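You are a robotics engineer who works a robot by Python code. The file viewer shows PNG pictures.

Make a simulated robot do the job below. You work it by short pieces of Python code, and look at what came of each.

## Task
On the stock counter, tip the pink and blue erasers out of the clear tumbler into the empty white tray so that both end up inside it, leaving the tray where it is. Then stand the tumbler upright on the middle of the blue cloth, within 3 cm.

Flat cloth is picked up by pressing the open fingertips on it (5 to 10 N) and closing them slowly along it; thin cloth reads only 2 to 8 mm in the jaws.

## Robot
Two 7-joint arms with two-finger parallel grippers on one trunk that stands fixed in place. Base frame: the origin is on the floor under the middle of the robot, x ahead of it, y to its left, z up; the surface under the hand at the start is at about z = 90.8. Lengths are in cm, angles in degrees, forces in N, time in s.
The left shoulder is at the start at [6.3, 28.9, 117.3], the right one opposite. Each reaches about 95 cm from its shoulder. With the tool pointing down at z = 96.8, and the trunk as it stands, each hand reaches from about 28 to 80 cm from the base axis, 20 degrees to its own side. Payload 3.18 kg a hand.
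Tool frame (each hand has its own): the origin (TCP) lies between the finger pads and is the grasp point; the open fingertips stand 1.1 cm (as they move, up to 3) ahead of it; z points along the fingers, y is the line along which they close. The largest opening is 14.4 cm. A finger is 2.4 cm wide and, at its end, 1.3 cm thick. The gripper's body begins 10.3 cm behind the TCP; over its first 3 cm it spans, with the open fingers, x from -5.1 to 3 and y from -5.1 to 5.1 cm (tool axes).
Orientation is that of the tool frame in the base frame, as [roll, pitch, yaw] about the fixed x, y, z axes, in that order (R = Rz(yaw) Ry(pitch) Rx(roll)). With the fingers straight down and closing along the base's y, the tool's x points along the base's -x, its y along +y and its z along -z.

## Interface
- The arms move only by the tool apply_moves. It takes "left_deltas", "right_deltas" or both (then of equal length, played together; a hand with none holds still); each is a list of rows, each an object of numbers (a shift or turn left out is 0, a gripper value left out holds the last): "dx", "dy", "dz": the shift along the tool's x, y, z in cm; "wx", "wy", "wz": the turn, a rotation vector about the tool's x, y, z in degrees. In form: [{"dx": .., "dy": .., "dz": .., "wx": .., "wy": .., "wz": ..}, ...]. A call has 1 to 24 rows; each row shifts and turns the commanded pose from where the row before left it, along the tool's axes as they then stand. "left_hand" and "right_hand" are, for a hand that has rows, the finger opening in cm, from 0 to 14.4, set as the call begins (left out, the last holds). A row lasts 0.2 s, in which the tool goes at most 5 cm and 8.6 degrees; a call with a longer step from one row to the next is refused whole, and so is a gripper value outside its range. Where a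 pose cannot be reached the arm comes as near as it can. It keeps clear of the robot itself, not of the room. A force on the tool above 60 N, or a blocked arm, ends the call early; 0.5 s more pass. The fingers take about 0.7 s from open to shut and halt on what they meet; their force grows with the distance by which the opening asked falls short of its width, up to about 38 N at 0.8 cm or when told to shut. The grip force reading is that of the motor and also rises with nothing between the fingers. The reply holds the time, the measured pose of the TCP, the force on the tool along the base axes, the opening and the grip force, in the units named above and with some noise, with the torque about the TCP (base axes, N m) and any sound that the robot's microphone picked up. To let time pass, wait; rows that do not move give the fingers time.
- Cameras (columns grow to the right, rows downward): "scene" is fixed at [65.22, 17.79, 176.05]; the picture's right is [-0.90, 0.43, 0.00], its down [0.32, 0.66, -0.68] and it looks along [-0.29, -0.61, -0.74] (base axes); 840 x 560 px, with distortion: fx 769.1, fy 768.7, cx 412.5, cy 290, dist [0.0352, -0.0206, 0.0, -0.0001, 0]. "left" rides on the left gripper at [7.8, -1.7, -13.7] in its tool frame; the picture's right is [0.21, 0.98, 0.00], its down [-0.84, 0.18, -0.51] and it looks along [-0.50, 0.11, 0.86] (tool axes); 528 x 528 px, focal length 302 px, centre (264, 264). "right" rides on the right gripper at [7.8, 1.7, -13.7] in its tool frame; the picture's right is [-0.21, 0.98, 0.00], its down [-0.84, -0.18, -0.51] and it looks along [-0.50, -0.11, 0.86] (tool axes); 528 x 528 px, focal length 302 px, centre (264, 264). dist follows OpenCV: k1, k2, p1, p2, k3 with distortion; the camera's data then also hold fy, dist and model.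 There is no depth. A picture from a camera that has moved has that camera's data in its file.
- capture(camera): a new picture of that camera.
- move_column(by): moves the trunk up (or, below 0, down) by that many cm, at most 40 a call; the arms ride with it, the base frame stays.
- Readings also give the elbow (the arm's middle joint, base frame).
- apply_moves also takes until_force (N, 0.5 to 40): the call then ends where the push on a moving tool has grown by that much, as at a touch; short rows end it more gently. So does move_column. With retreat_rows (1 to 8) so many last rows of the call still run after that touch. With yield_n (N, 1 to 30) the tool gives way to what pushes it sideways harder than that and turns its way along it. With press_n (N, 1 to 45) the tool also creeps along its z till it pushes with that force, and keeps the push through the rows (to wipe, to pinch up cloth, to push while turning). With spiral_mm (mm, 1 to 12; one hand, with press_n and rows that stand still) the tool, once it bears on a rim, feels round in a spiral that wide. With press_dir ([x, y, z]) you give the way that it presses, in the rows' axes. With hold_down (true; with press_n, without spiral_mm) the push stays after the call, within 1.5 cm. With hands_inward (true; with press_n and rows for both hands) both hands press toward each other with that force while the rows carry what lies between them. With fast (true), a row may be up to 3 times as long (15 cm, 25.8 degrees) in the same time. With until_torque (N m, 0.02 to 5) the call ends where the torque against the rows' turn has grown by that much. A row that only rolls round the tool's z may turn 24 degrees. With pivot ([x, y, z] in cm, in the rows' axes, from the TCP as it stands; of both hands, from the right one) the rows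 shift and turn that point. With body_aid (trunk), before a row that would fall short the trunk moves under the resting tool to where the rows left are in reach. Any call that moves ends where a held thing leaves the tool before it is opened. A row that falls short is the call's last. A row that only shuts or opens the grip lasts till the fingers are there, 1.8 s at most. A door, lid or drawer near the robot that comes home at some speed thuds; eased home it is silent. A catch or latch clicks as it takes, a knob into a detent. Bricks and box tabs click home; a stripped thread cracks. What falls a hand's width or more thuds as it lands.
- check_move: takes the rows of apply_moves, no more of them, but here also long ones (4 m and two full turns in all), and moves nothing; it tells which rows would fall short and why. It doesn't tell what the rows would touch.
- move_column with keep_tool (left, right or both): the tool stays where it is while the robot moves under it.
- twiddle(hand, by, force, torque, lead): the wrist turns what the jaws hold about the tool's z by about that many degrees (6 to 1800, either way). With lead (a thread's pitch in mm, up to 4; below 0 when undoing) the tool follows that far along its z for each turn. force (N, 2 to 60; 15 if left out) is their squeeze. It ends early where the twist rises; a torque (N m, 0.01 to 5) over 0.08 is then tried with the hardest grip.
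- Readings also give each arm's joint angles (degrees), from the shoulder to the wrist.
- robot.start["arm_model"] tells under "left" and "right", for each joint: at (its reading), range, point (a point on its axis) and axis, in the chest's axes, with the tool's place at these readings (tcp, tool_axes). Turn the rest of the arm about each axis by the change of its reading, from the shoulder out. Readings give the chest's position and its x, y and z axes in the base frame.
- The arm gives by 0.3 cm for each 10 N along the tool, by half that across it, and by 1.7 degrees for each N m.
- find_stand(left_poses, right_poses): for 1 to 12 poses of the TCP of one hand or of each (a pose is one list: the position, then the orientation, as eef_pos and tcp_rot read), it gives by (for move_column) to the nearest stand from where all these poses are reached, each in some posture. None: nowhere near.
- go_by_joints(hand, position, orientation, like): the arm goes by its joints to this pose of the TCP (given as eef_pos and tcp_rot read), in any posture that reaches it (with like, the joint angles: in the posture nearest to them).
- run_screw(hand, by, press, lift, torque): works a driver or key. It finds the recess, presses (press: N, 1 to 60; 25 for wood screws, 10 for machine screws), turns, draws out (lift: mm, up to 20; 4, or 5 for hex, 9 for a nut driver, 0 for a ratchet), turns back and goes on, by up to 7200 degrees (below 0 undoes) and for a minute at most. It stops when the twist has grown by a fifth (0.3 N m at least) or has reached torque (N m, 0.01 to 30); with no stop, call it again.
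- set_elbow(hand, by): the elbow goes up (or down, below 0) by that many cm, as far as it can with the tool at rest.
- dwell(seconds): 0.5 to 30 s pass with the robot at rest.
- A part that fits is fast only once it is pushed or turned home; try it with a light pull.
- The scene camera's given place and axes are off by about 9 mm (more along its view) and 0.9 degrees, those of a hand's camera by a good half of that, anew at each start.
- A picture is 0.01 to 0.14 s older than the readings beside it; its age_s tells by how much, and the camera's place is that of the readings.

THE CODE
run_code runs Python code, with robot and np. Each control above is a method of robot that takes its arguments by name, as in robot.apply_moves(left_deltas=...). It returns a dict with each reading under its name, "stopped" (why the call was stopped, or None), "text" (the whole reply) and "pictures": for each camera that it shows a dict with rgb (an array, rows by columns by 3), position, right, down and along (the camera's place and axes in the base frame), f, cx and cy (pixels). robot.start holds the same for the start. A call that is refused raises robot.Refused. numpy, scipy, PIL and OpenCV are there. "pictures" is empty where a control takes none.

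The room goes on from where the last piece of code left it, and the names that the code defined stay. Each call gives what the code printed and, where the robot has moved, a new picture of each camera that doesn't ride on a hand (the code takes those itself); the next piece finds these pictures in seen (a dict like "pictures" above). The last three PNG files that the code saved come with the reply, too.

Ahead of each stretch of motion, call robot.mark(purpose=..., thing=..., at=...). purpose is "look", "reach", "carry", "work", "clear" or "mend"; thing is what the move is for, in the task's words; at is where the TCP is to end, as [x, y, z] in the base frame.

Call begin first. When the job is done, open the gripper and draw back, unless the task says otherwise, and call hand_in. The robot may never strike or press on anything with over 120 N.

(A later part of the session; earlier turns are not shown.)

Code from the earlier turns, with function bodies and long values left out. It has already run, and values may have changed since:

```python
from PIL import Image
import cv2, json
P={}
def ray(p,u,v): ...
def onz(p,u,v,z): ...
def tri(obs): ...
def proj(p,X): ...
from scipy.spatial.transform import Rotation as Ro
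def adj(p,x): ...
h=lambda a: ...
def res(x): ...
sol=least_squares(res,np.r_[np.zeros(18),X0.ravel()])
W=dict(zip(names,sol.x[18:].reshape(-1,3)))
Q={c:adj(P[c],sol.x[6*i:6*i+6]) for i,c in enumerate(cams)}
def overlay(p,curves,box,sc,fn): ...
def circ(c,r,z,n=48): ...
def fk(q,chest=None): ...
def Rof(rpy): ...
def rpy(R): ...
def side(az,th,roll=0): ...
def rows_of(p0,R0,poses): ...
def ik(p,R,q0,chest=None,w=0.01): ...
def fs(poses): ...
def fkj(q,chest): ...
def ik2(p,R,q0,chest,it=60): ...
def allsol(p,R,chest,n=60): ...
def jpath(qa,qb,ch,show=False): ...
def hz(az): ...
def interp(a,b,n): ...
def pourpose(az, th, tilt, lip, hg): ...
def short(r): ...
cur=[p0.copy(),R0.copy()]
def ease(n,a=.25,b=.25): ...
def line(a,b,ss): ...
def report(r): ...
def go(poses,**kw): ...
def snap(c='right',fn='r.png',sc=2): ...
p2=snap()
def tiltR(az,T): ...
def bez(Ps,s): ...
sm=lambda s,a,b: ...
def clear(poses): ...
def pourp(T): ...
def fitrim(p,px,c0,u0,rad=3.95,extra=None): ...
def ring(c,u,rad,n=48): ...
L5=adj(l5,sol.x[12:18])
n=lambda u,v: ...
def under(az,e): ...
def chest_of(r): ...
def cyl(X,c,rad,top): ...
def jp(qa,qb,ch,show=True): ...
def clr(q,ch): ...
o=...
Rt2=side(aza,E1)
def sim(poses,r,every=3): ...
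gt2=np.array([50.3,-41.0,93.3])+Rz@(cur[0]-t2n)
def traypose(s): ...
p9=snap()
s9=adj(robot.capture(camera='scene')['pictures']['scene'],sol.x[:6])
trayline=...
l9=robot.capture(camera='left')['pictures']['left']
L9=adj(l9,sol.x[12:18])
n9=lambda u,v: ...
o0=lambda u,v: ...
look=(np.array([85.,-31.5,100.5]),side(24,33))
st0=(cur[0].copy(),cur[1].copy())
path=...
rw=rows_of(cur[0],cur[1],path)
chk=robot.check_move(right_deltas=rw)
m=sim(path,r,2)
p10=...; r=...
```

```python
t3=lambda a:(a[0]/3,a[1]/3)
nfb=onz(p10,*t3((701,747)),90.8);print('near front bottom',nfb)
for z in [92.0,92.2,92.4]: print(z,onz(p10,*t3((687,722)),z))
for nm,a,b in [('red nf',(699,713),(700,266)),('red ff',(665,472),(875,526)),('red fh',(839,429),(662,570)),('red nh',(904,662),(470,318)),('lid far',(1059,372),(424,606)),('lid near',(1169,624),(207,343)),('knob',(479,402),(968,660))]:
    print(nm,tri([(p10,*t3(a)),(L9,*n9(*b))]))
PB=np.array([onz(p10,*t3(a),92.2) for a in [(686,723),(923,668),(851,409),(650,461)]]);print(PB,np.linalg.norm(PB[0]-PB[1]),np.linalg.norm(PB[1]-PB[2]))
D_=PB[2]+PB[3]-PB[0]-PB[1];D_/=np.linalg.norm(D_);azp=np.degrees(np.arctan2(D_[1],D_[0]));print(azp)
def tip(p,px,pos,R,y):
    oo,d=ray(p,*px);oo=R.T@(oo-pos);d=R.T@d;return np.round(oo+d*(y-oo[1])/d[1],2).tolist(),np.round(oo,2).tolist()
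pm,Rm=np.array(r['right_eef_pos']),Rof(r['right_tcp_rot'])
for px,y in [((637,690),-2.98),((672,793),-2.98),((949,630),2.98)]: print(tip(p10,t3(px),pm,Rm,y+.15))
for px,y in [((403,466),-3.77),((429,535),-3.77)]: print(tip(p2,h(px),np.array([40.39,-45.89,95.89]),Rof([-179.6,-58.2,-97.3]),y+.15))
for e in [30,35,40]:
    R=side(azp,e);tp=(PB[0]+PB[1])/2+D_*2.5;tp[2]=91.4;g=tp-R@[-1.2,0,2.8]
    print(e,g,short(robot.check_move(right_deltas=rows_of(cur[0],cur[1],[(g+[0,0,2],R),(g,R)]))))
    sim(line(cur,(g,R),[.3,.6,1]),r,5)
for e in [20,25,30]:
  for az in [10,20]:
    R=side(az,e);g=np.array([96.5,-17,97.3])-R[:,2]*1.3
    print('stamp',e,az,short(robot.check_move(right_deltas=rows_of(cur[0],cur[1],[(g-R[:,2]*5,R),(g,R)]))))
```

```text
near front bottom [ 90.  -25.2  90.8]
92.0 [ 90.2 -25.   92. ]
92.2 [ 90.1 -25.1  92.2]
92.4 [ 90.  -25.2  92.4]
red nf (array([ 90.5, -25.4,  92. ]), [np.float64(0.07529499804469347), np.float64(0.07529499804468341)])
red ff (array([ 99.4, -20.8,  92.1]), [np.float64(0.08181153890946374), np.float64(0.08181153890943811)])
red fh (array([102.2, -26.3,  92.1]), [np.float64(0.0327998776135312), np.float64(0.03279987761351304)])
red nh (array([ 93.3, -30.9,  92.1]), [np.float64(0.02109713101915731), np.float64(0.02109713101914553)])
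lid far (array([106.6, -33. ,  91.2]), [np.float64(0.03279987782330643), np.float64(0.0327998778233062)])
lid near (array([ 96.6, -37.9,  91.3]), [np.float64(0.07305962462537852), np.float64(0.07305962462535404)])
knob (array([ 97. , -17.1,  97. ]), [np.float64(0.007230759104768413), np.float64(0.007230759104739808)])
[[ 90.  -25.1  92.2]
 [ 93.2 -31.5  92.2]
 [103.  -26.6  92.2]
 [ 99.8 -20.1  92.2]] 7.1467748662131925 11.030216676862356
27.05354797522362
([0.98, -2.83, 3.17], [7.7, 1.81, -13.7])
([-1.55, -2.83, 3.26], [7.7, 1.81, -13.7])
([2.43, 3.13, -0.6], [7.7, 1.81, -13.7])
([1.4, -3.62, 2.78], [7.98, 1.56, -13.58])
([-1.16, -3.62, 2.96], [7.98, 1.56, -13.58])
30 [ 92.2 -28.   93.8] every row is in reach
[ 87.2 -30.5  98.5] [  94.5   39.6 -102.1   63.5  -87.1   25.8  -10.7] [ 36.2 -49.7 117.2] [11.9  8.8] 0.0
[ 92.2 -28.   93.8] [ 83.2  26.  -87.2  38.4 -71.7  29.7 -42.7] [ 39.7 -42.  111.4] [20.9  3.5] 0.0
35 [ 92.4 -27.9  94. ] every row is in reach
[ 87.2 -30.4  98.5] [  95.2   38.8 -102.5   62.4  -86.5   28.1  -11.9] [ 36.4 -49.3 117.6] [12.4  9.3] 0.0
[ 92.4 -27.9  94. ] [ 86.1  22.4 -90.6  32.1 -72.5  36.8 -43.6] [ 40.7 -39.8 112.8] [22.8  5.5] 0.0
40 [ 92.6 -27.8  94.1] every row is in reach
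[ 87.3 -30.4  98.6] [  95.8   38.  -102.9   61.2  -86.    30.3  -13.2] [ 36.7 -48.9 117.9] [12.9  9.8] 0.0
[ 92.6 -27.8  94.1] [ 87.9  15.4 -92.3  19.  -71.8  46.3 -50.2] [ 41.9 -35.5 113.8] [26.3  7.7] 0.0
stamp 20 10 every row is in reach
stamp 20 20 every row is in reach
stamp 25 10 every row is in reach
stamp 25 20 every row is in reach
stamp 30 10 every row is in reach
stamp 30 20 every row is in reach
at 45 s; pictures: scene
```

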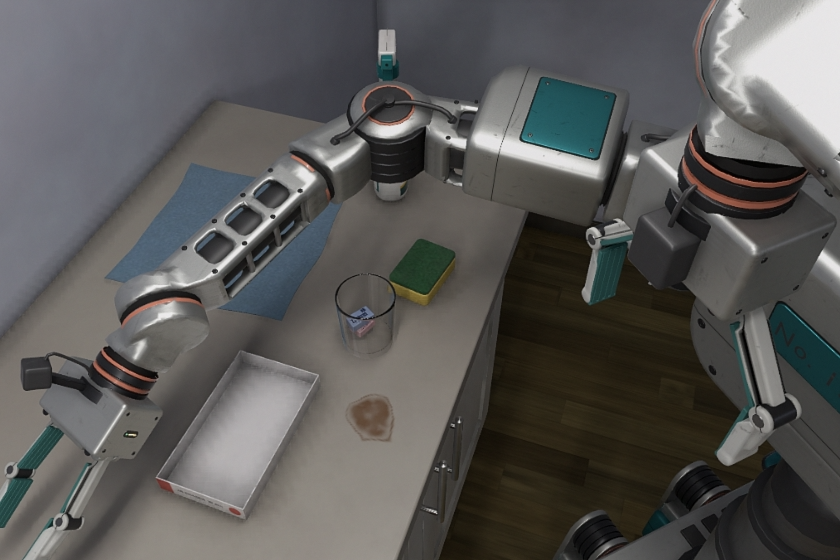

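```python
Rp=side(azp,37);tp=(PB[0]+PB[1])/2+D_*2.5+[0.05,-0.05,0];tp[2]=91.4;gp=tp-Rp@[-1.2,0,2.9]
az0=44.7;Rz=Ro.from_rotvec([0,0,np.radians(az0-azp)]).as_matrix()
gp2=np.array([82.55,-29.3,92.2])+Rz@(gp-PB[0]-[0.05,-0.05,0]);Rp2=side(az0,37);print(gp,gp2)
st0=(cur[0].copy(),cur[1].copy())
path=[(bez([st0[0],gp+[-.5,-.3,5],gp],s),line(st0,(gp,Rp),[min(1,s*1.4)])[0][1]) for s in ease(11,.2,.5)]
chk=robot.check_move(right_deltas=rows_of(cur[0],cur[1],path+[(gp2,Rp2)]));print(chk['text'])
m=sim(path+line((gp,Rp),(gp2,Rp2),[.25,.5,.75,1]),r,2)
if 'every row' in chk['text']:
    robot.mark(purpose='mend',thing='ink pad',at=[float(v) for v in gp])
    r=go(path,right_hand=9.3);p11=snap(fn='r0.png')
    if not r['stopped'] and np.linalg.norm(r['right_contact_force'])<4:
        r=go([(gp,Rp)],right_hand=6.3);p12=snap()
```

```text
[ 92.5 -28.   94.1] [ 85.7 -31.2  94.1]
every row is in reach
[ 85.4 -31.3 100.4] [  98.6   42.8 -105.    69.3  -92.    27.7   -3.9] [ 34.9 -51.3 119.1] [ 9.9 10.7] 0.0
[ 88.2 -30.   99.5] [  95.4   36.4 -101.1   58.2  -84.4   31.4  -16.4] [ 37.3 -48.  117.8] [13.9 10. ] 0.0
[ 90.7 -28.8  97.9] [ 91.9  29.2 -96.7  45.1 -78.4  36.4 -29.9] [ 39.4 -43.9 116.1] [18.6  8.5] 0.0
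[ 92.  -28.2  96. ] [ 89.1  23.4 -93.3  34.  -74.8  39.9 -40.1] [ 40.7 -40.4 114.5] [22.1  7.2] 0.0
[ 92.4 -28.   94.6] [ 87.5  21.  -91.7  29.6 -73.4  40.2 -44. ] [ 41.1 -39.  113.6] [23.4  6.5] 0.0
[ 92.5 -28.   94.1] [ 86.9  20.4 -91.2  28.4 -73.   40.2 -45.1] [ 41.1 -38.6 113.3] [23.8  6.2] 0.0
[ 89.1 -29.6  94.1] [ 85.8  28.6 -88.   37.6 -70.   45.7 -57. ] [ 39.4 -43.5 113. ] [19.3  5.2] 0.0
[ 85.7 -31.2  94.1] [ 84.7  33.6 -85.1  40.8 -67.   54.2 -71.1] [ 37.9 -46.4 112.7] [16.2  4.8] 0.0
stopped None t 47.7
  right_eef_pos [92.73, -28.03, 94.13]
  right_tcp_rot [-180.0, -53.2, 27.2]
  right_contact_force [-0.9, -0.1, 0.5]
  right_moment [0.01, 0.0, -0.01]
  right_finger_gap 9.24
  right_grasp_force 0.0
  right_joint angles [86.8, 20.4, -90.2, 28.0, -73.4, 40.7, -45.9]
  right_elbow [41.16, -38.41, 112.92]
  chest position [4.2, 0.01, 117.45]
  cmd-meas [-0.26, 0.07, -0.03] [-0.1  0.2 -0.1]
stopped None t 48.5
  right_eef_pos [92.72, -28.03, 94.14]
  right_tcp_rot [-180.0, -53.2, 27.2]
  right_contact_force [-1.0, -0.4, -0.2]
  right_mean force [-0.04, 0.16, -0.05]
  right_moment [0.04, 0.02, 0.01]
  right_finger_gap 7.59
  right_grasp_force 38.2
  right_joint angles [86.8, 20.4, -90.2, 28.0, -73.4, 40.7, -45.9]
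  right_elbow [41.16, -38.41, 112.92]
  chest position [4.19, 0.01, 117.45]
  cmd-meas [-0.25, 0.07, -0.04] [-0.1  0.2 -0.1]
at 49 s; pictures: scene, r0.png, r.png
```

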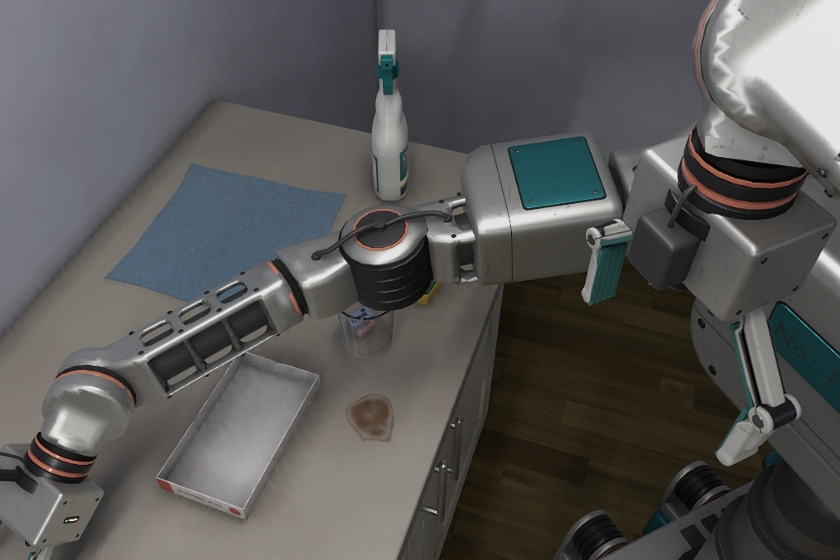

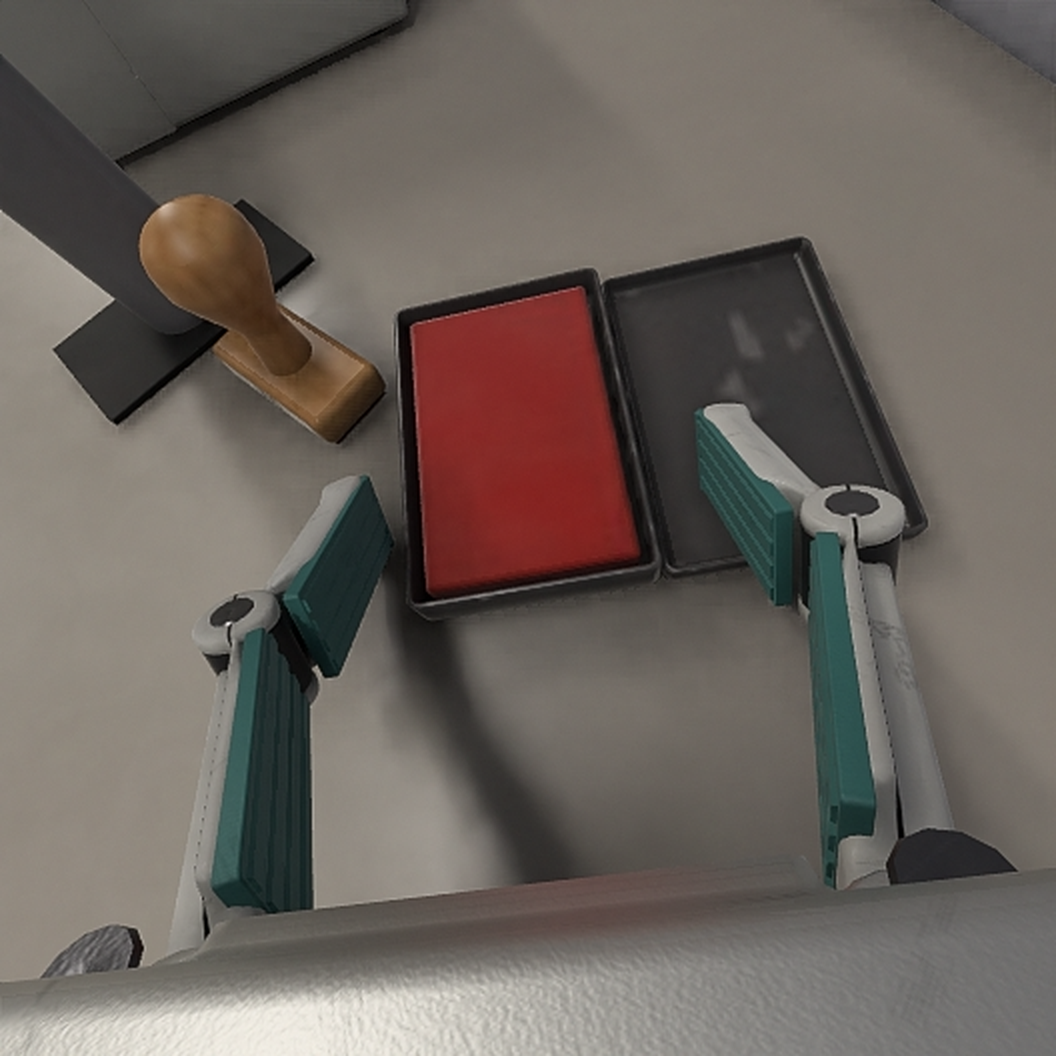

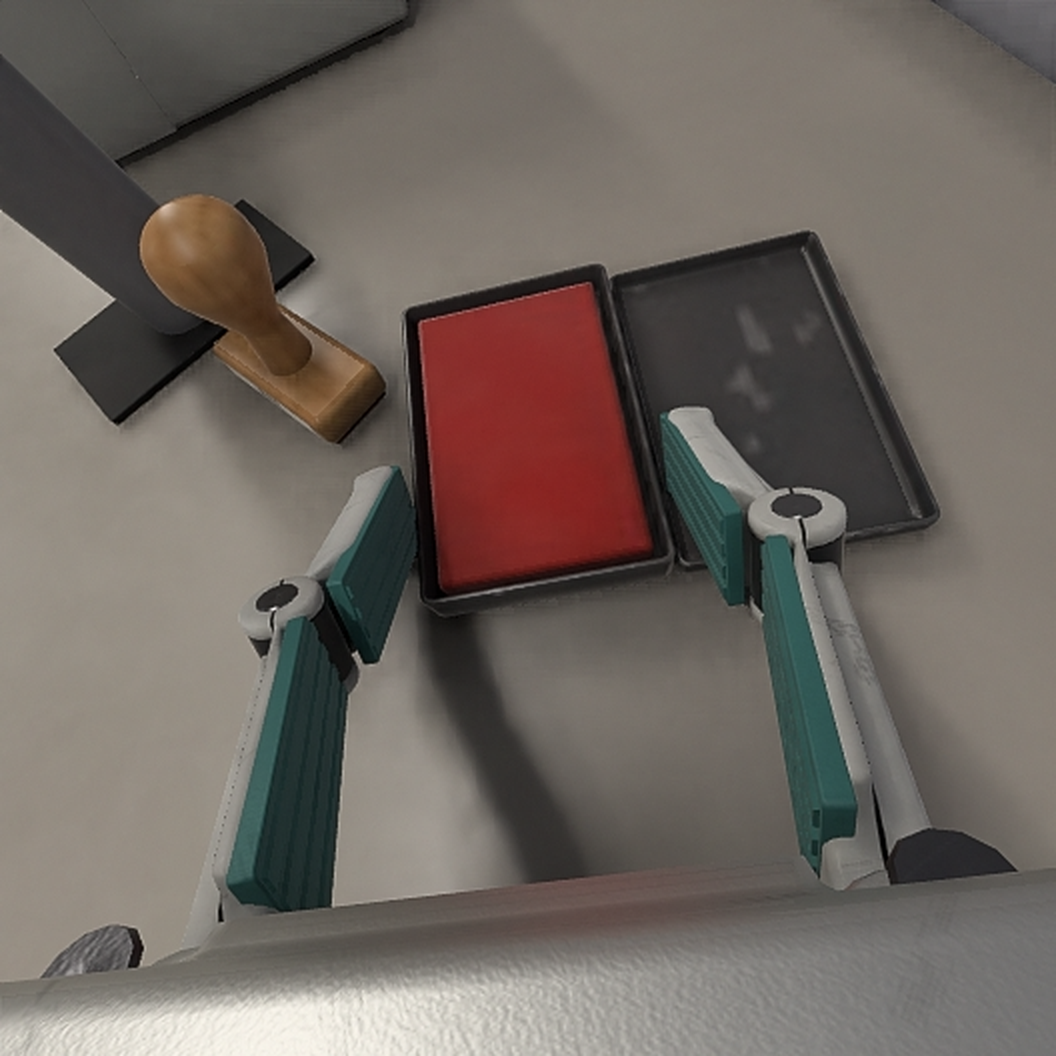

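```python
PB=np.array([onz(p12,*h(a),92.2) for a in [(420,603),(675,560),(605,263),(402,309)]]);print(PB)
D_=PB[2]+PB[3]-PB[0]-PB[1];D_/=np.linalg.norm(D_);azp2=np.degrees(np.arctan2(D_[1],D_[0]));print(azp2)
SB=np.array([onz(p12,*h(a),z) for a,z in [((338,444),91),((386,393),91),((324,427),92.5),((372,368),92.5),((214,347),92.5)]]);print(SB)
pm=np.array(r['right_eef_pos']);dA=az0-azp2
Rz=lambda a:Ro.from_rotvec([0,0,np.radians(a)]).as_matrix()
end=np.array([82.55,-29.3,92.2])+Rz(dA)@(pm-PB[0])+[0.1,-0.15,0];off=cur[0]-pm
path=[];Ls=np.array([D_[1],-D_[0],0])
for s in ease(13,.25,.3):
    a=dA*sm(s,.25,1.0);p=pm+(end-pm)*s+Ls*.7*np.sin(np.pi*s)
    poly=((PB-pm)@Rz(a).T+p)[:,:2].astype(np.float32)
    print(round(s,2),[round(-cv2.pointPolygonTest(poly,(float(x[0]),float(x[1])),True),1) for x in SB[:2]])
    path.append((p+off*(1-s*.5),Rz(a)@cur[1]))
chk=robot.check_move(right_deltas=rows_of(cur[0],cur[1],path));print(chk['text'])
if 'every row' in chk['text']:
    robot.mark(purpose='mend',thing='ink pad',at=[float(v) for v in path[-1][0]])
    r=go(path);p13=snap()
    l13=robot.capture(camera='left')['pictures']['left']
    im=Image.new('RGB',(1200,1440))
    im.paste(Image.fromarray(P['left']['rgb']).crop((65,325,215,415)).resize((1200,720),Image.LANCZOS),(0,0))
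    im.paste(Image.fromarray(l13['rgb']).crop((65,325,215,415)).resize((1200,720),Image.LANCZOS),(0,720));im.save('l.png')
```

```text
[[ 90.  -25.2  92.2]
 [ 93.3 -31.8  92.2]
 [103.2 -26.7  92.2]
 [ 99.9 -20.1  92.2]]
27.228736049672243
[[ 94.6 -19.4  91. ]
 [ 97.  -20.2  91. ]
 [ 94.5 -19.7  92.5]
 [ 97.1 -20.3  92.5]
 [ 96.5 -13.7  92.5]]
0.02 [3.1, 1.2]
0.07 [3.2, 1.3]
0.15 [3.4, 1.5]
0.25 [3.5, 1.7]
0.36 [3.5, 1.6]
0.46 [3.1, 1.7]
0.57 [2.5, 2.3]
0.68 [2.4, 3.2]
0.78 [2.9, 4.1]
0.88 [3.6, 4.8]
0.95 [4.1, 5.3]
0.99 [4.4, 5.5]
1.0 [4.5, 5.6]
every row is in reach
stopped None t 51.4
  right_eef_pos [85.96, -31.41, 94.12]
  right_tcp_rot [180.0, -53.2, 44.5]
  right_contact_force [0.0, 0.2, 0.3]
  right_moment [-0.05, 0.04, -0.05]
  right_finger_gap 7.59
  right_grasp_force 37.8
  right_joint angles [84.5, 33.0, -84.1, 39.4, -67.7, 55.1, -71.8]
  right_elbow [37.94, -46.04, 112.53]
  chest position [4.19, 0.02, 117.45]
  cmd-meas [0.01, 0.13, 0.0] [-0.1  0.1  0. ]
at 51 s; pictures: scene, r.png, l.png
```

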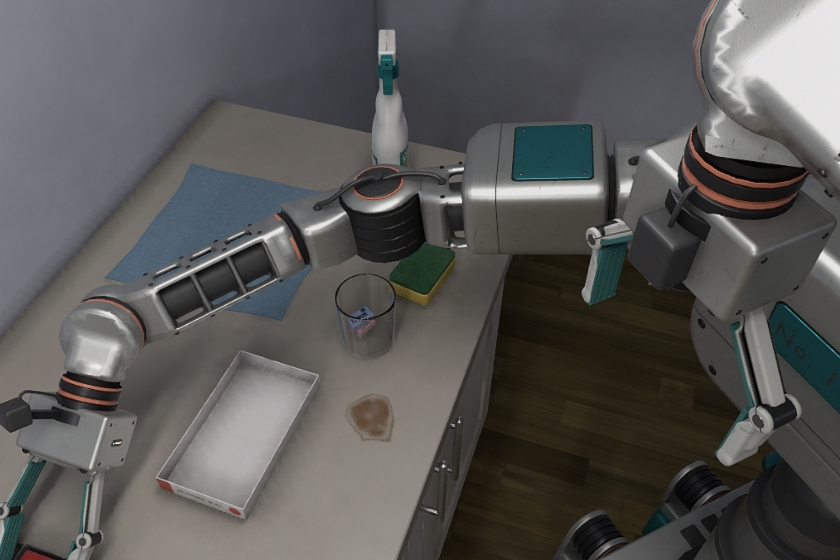

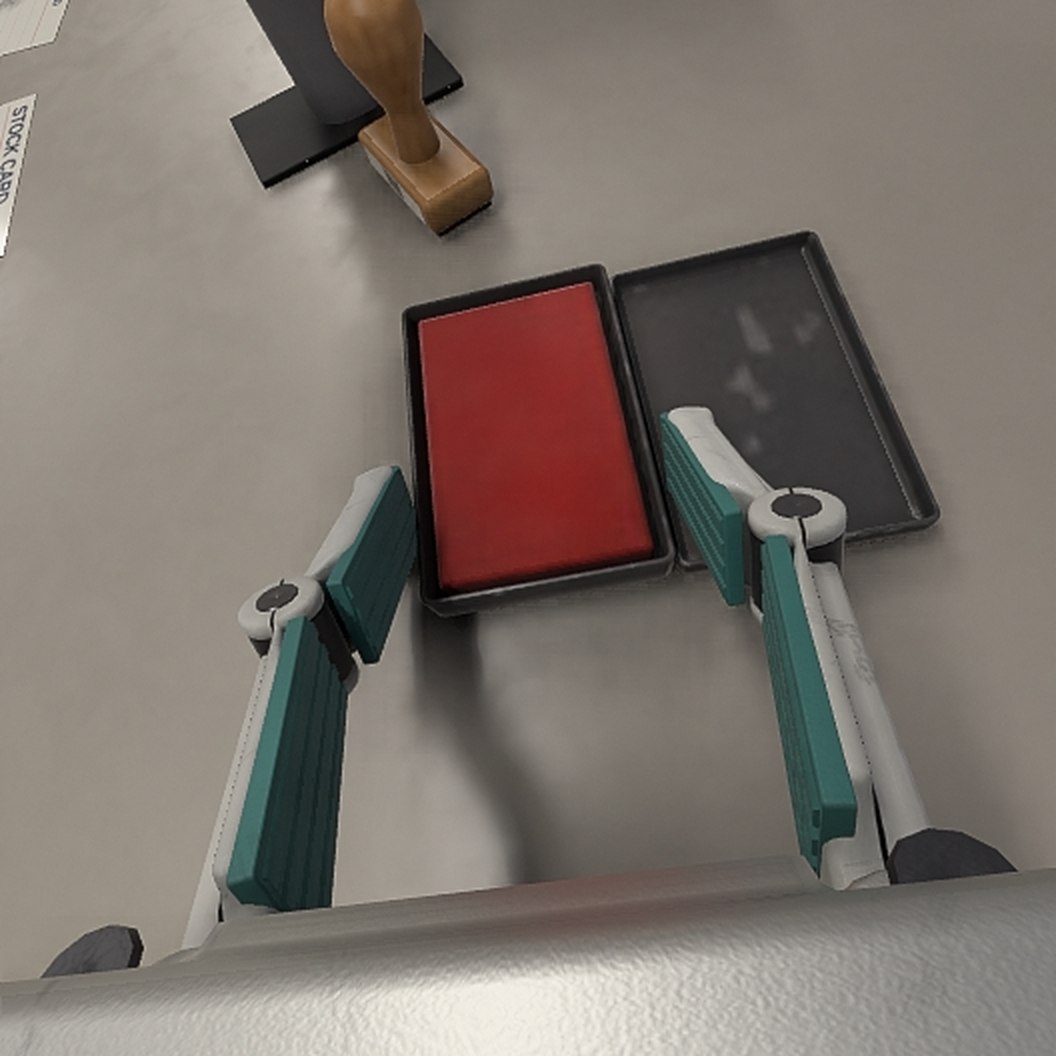

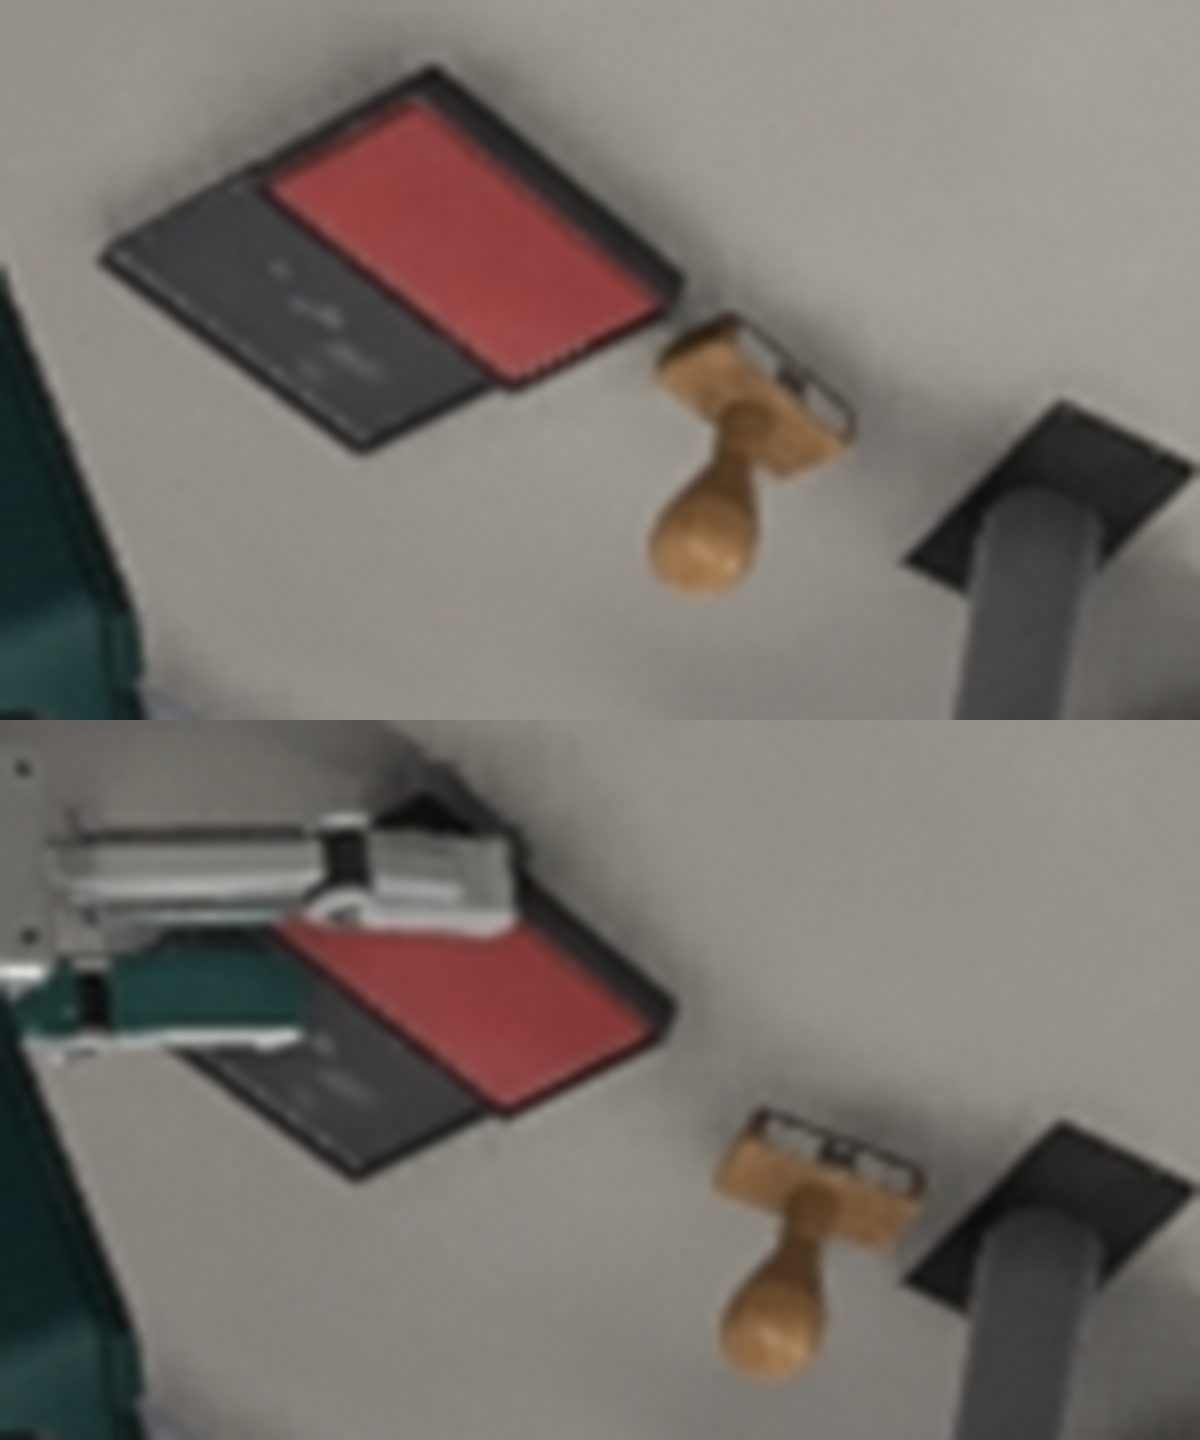

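```python
L13=adj(l13,sol.x[12:18]);n8=lambda u,v:(65+u/8,325+(v-720)/8)
K,e=tri([(p10,*t3((478,401))),(p12,*h((201,256))),(L13,*n8(773,1330))]);print('knob',K,e)
print('knob radius',55/3/302*np.linalg.norm(K-p10['position'])*.9)
print('scanner handle foot',onz(p12,*h((175,335)),91.2),onz(p13,*h((335,125)),91.2),onz(L13,*n8(1040,1208),91.2))
print('trigger tip',tri([(p10,*t3((120,287))),(L5,150+360/8,355+510/8)]))
print('handle top',tri([(p10,*t3((155,65))),(L5,150+250/8,355+600/8)]))
a,b=onz(Q['left'],65+733/8,325+315/8,90.9),onz(Q['left'],65+858/8,325+415/8,90.9);print('was',a,b,np.degrees(np.arctan2(*(b-a)[1::-1])))
a,b=onz(L13,*n8(762,1108),90.9),onz(L13,*n8(925,1172),90.9);print('now',a,b,np.degrees(np.arctan2(*(b-a)[1::-1])))
a,b=onz(p13,*h((428,207)),92.5),onz(p13,*h((360,134)),92.5);print('now',a,b,np.degrees(np.arctan2(*(b-a)[1::-1])))
K0=onz(Q['left'],65+703/8,325+541/8,K[2]);print('knob was',K0)
Rs=side(18,26);gs=K-Rs[:,2]*1.3;pres=gs-Rs[:,2]*5
Rs2=side(-10,26);gs2=K0+[.3,.2,0]-Rs2[:,2]*1.3
st0=(cur[0].copy(),cur[1].copy())
path=[(bez([st0[0],st0[0]+[0,0,5.5],pres+[-2,-2,.5],pres],s),line(st0,(pres,Rs),[np.clip((s-.12)/.88,0,1)])[0][1]) for s in ease(10,.2,.3)]
rest=line((pres,Rs),(gs,Rs),[.5,1])+line((gs,Rs),(gs2,Rs2),[.25,.5,.75,1])
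print(robot.check_move(right_deltas=rows_of(cur[0],cur[1],path+rest))['text']);sim(path+rest,r,2)
for g,R in[(gs,Rs),(gs2,Rs2)]: print([g+R@v for v in ([0,-4.2,3],[0,-5.3,-3],[3,-5.1,-10.3],[9.8,-.3,-12])])
```

```text
knob [ 96.8 -17.1  97.2] [np.float64(0.12106525363780889), np.float64(0.10595234632782925), np.float64(0.05083337296833367)]
knob radius 1.7038349377286355
scanner handle foot [ 97.4 -10.1  91.2] [ 97.6 -10.4  91.2] [ 97.5 -10.   91.2]
trigger tip (array([ 95.6,  -8.2, 101.4]), [np.float64(0.041675300957134176), np.float64(0.04167530095716344)])
handle top (array([ 98.4, -10.9, 104.1]), [np.float64(1.1836600078185027), np.float64(1.183660007818515)])
was [ 91.6 -20.4  90.9] [ 95.5 -16.2  90.9] 46.66470883415066
now [ 94.9 -19.3  90.9] [ 96.9 -13.9  90.9] 69.46407614484046
now [ 94.7 -19.5  92.5] [ 96.6 -13.9  92.5] 71.34967976451077
knob was [ 94.  -19.3  97.2]
every row is in reach
[ 86.  -31.2  94.7] [ 84.9  33.  -84.4  39.8 -68.   55.1 -71.1] [ 38.1 -46.1 112.9] [16.5  5. ] 0.0
[ 86.6 -29.4  97.6] [ 87.5  35.4 -86.8  48.9 -71.3  46.6 -56.1] [ 37.5 -47.4 114.2] [14.9  6.7] 0.0
[ 88.2 -25.2  99.5] [ 91.4  34.2 -94.5  57.3 -80.5  31.7 -27.6] [ 38.  -46.7 115.9] [15.5  8.2] 0.0
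[ 90.1 -20.9 100.1] [  97.3   28.1 -108.4   59.4 -100.8   19.6   14. ] [ 39.7 -43.4 118.6] [19.1 10.7] 0.0
[ 91.3 -19.  100. ] [  96.8   24.4 -109.3   58.6 -126.2   20.9   42.5] [ 40.6 -41.2 118.3] [21.3 10.7] 0.0
[ 93.5 -18.2  98.9] [  95.2   18.6 -111.3   48.5 -115.    17.2   35.1] [ 41.6 -37.7 117.3] [24.4 10.5] 0.0
[ 95.  -17.8  97.8] [  98.1   10.6 -126.8   42.1 -122.6   16.3   60.8] [ 42.5 -33.1 118.4] [28.  13.2] 0.0
[ 93.8 -18.5  97.8] [  99.3    8.5 -126.1   47.5 -143.8   37.2   78.4] [ 42.6 -31.7 119.2] [28.9 14.6] 0.0
[ 93.1 -18.9  97.8] [  99.7    5.8 -127.5   46.9 -144.9   45.8   80.4] [ 42.6 -30.1 119.4] [29.9 15.5] 0.0
[array([ 96.9, -12.6,  96.5]), array([ 91.5, -13.2,  99.1]), array([ 86.5, -15.1, 105. ]), array([ 89.4, -19.2, 111.8])]
[array([ 96.5, -15.2,  96.5]), array([ 91.4, -13.2,  99.1]), array([ 86.2, -12.5, 105. ]), array([ 86.8, -17.4, 111.8])]
at 51 s; pictures: scene
```

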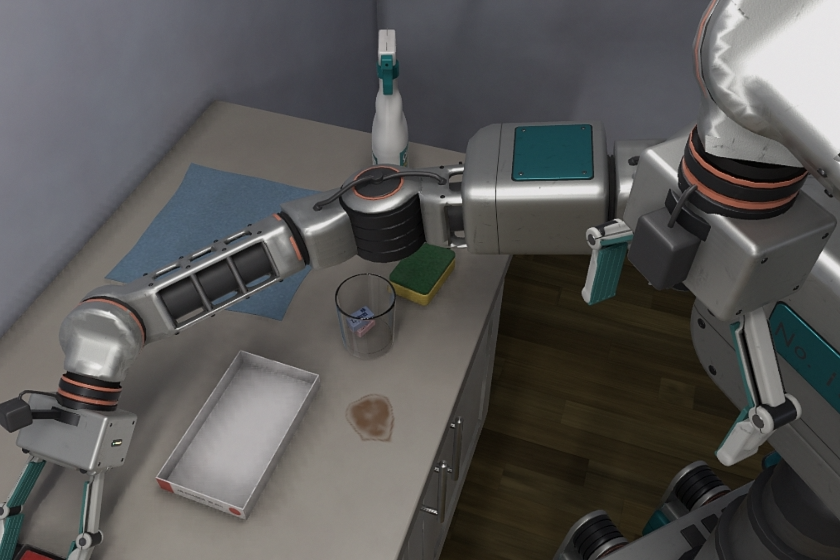

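```python
Rs=side(14,28);gs=K-Rs[:,2]*1.3;pres=gs-Rs[:,2]*4.5
Rs2=side(-11,28);gs2=K0+[.15,.1,0]-Rs2[:,2]*1.3
r=go([(cur[0].copy(),cur[1].copy())],right_hand=8.8)
st0=(cur[0].copy(),cur[1].copy())
path=[(bez([st0[0],st0[0]+[0,0,6],pres+[-2,-2,.5],pres],s),line(st0,(pres,Rs),[np.clip((s-.15)/.85,0,1)])[0][1]) for s in ease(10,.2,.3)]
chk=robot.check_move(right_deltas=rows_of(cur[0],cur[1],path+[(gs,Rs),(gs2,Rs2)]));print(chk['text'])
if 'every row' in chk['text'] and r['right_finger_gap']>8.4:
    robot.mark(purpose='mend',thing='stamp',at=[float(v) for v in gs])
    r=go(path);p14=snap()
    overlay(p14,[ring(K,(K-p14['position'])/np.linalg.norm(K-p14['position']),1.6,24)],(0,0,528,528),2,'r.png')
```

```text
stopped None t 52.2
  right_eef_pos [85.94, -31.43, 94.12]
  right_tcp_rot [180.0, -53.2, 44.5]
  right_contact_force [-0.4, 0.3, -0.2]
  right_mean force [-0.16, -0.04, 0.39]
  right_moment [0.02, 0.01, 0.01]
  right_finger_gap 8.77
  right_grasp_force 0.0
  right_joint angles [84.5, 33.0, -84.1, 39.5, -67.7, 55.1, -71.8]
  right_elbow [37.97, -46.1, 112.66]
  chest position [4.19, 0.01, 117.45]
  cmd-meas [0.03, 0.15, 0.0] [-0.1  0.1  0. ]
every row is in reach
stopped None t 54.6
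  right_eef_pos [91.8, -18.57, 100.09]
  right_tcp_rot [179.7, -62.0, 14.6]
  right_contact_force [0.2, 0.4, -0.2]
  right_moment [-0.02, 0.08, 0.01]
  right_finger_gap 8.77
  right_grasp_force 0.2
  right_joint angles [98.0, 21.2, -111.2, 56.9, -130.0, 26.2, 48.1]
  right_elbow [41.34, -39.38, 118.98]
  chest position [4.25, 0.04, 117.48]
  cmd-meas [0.02, 0.24, -0.16] [ 0.1  0.  -0.3]
at 55 s; pictures: scene, r.png
```

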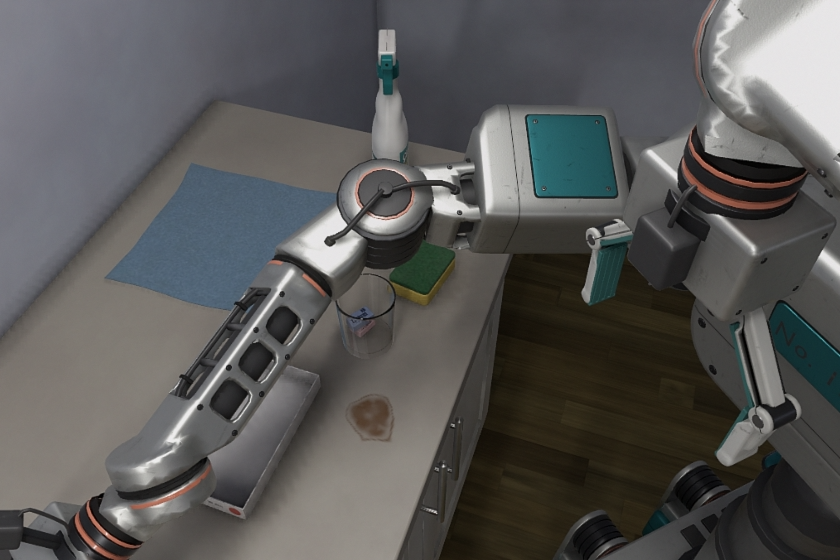

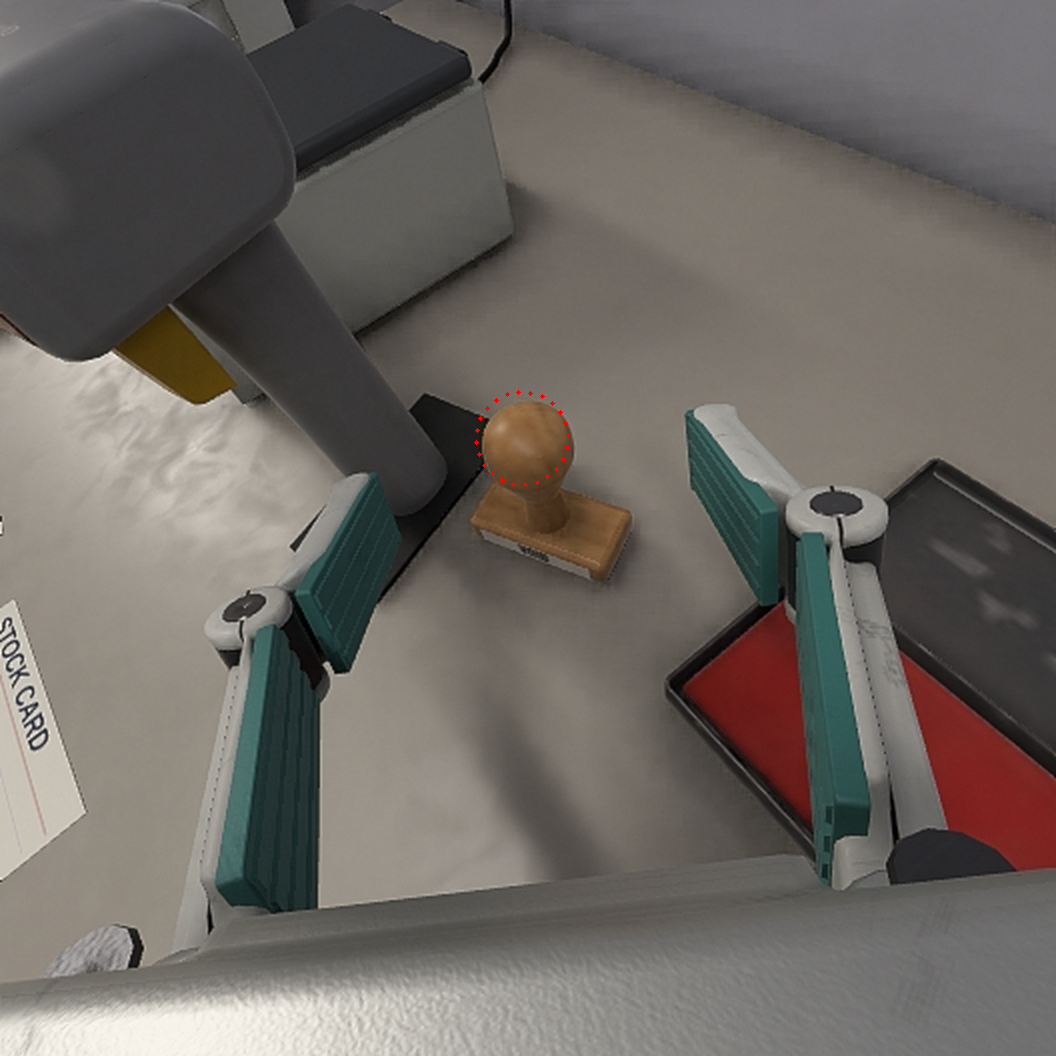

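```python
gs=gs+[-.1,0,-.1]
r=go(line(cur,(gs,Rs),ease(7,.45,.35)),right_hand=5.2)
if not r['stopped']: r=go([(gs,Rs)],right_hand=2.0)
p15=snap()
```

```text
stopped None t 56.4
  right_eef_pos [95.48, -17.46, 97.83]
  right_tcp_rot [179.7, -62.1, 14.5]
  right_contact_force [0.0, -0.4, -0.1]
  right_moment [-0.02, -0.01, 0.02]
  right_finger_gap 5.18
  right_grasp_force 0.0
  right_joint angles [92.4, 11.5, -108.8, 36.1, -106.6, 21.1, 24.0]
  right_elbow [42.58, -33.13, 115.78]
  chest position [4.25, 0.04, 117.48]
  cmd-meas [0.09, 0.09, -0.11] [ 0.1  0.1 -0.2]
stopped None t 57.1
  right_eef_pos [95.51, -17.58, 97.69]
  right_tcp_rot [179.7, -62.1, 14.6]
  right_contact_force [0.3, 0.7, 0.0]
  right_mean force [0.13, -0.02, -0.07]
  right_moment [-0.01, 0.01, 0.03]
  right_finger_gap 3.06
  right_grasp_force 34.4
  right_joint angles [92.1, 11.2, -108.5, 35.5, -106.0, 21.0, 23.0]
  right_elbow [42.67, -32.99, 115.3]
  chest position [4.25, 0.03, 117.48]
  cmd-meas [0.06, 0.21, 0.03] [ 0.1  0.1 -0.3]
at 57 s; pictures: scene, r.png
```

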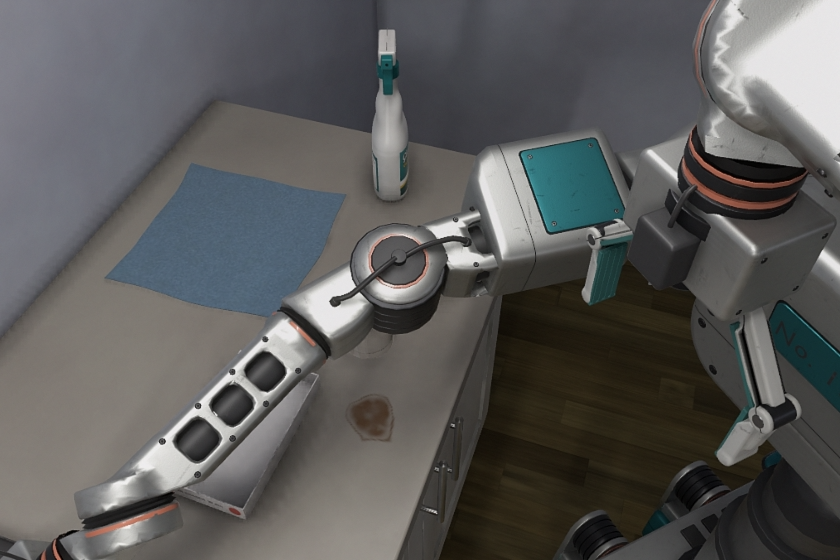

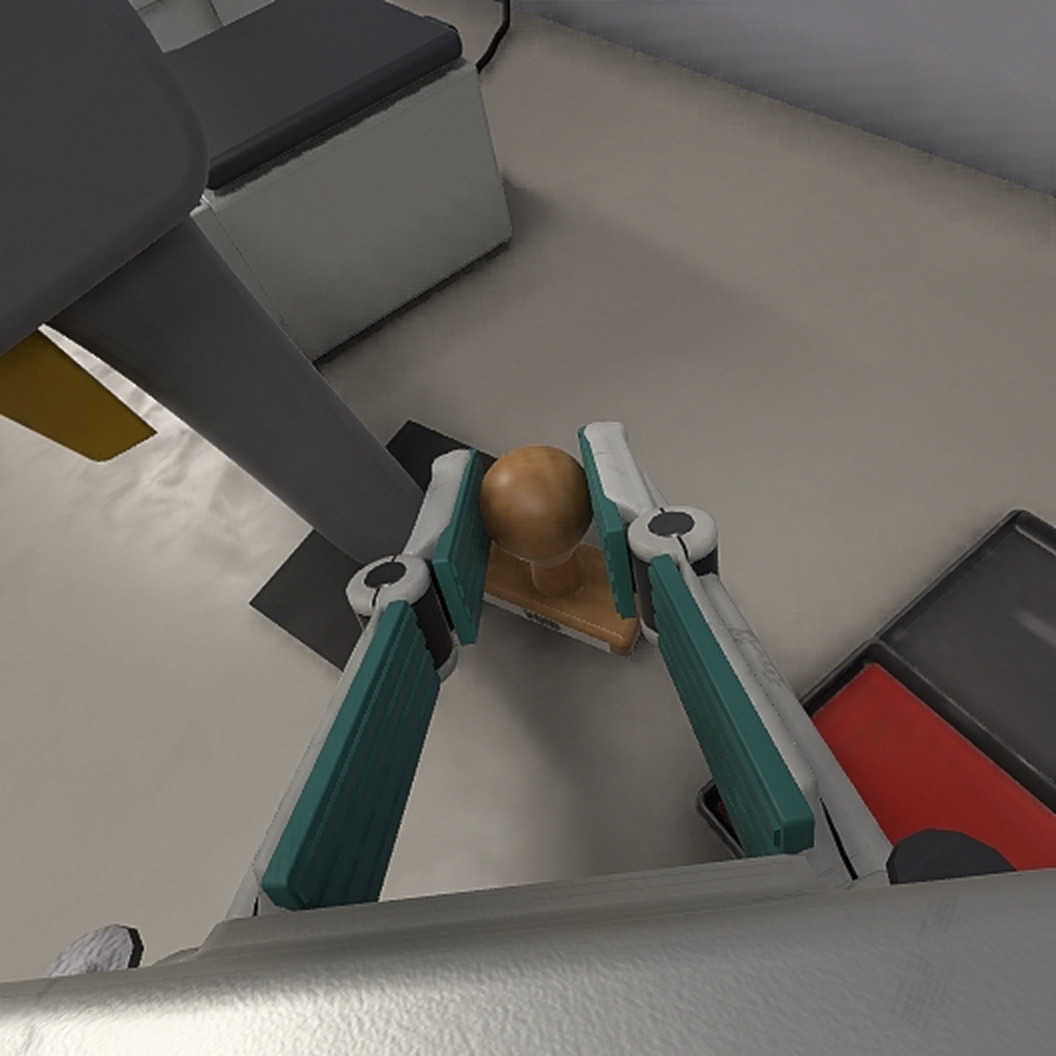

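```python
gs2=K0+[.15,.1,0]-Rs2[:,2]*1.3+[-.1,0,-.1]
st0=(cur[0].copy(),cur[1].copy())
path=[(bez([gs,gs+[0,0,1],gs2+[0,0,1],gs2],s),line(st0,(gs2,Rs2),[sm(s,0,1)])[0][1]) for s in ease(11,.2,.3)]
robot.mark(purpose='mend',thing='stamp',at=[float(v) for v in gs2])
r=go(path);p16=snap()
def cmp_left():
    l=robot.capture(camera='left')['pictures']['left']
    im=Image.new('RGB',(1200,1440))
    im.paste(Image.fromarray(P['left']['rgb']).crop((65,325,215,415)).resize((1200,720),Image.LANCZOS),(0,0))
    im.paste(Image.fromarray(l['rgb']).crop((65,325,215,415)).resize((1200,720),Image.LANCZOS),(0,720));im.save('l.png');return l
cmp_left();
```

```text
stopped None t 59.6
  right_eef_pos [92.89, -19.06, 97.89]
  right_tcp_rot [179.3, -62.0, -10.3]
  right_contact_force [0.6, 0.6, -0.5]
  right_moment [-0.02, 0.03, 0.01]
  right_finger_gap 3.06
  right_grasp_force 34.5
  right_joint angles [98.5, 6.6, -122.2, 46.2, -144.7, 49.0, 73.7]
  right_elbow [42.76, -30.37, 118.8]
  chest position [4.26, 0.04, 117.43]
  cmd-meas [0.01, 0.11, -0.17] [ 0.3 -0.1 -0.1]
at 60 s; pictures: scene, r.png, l.png
```

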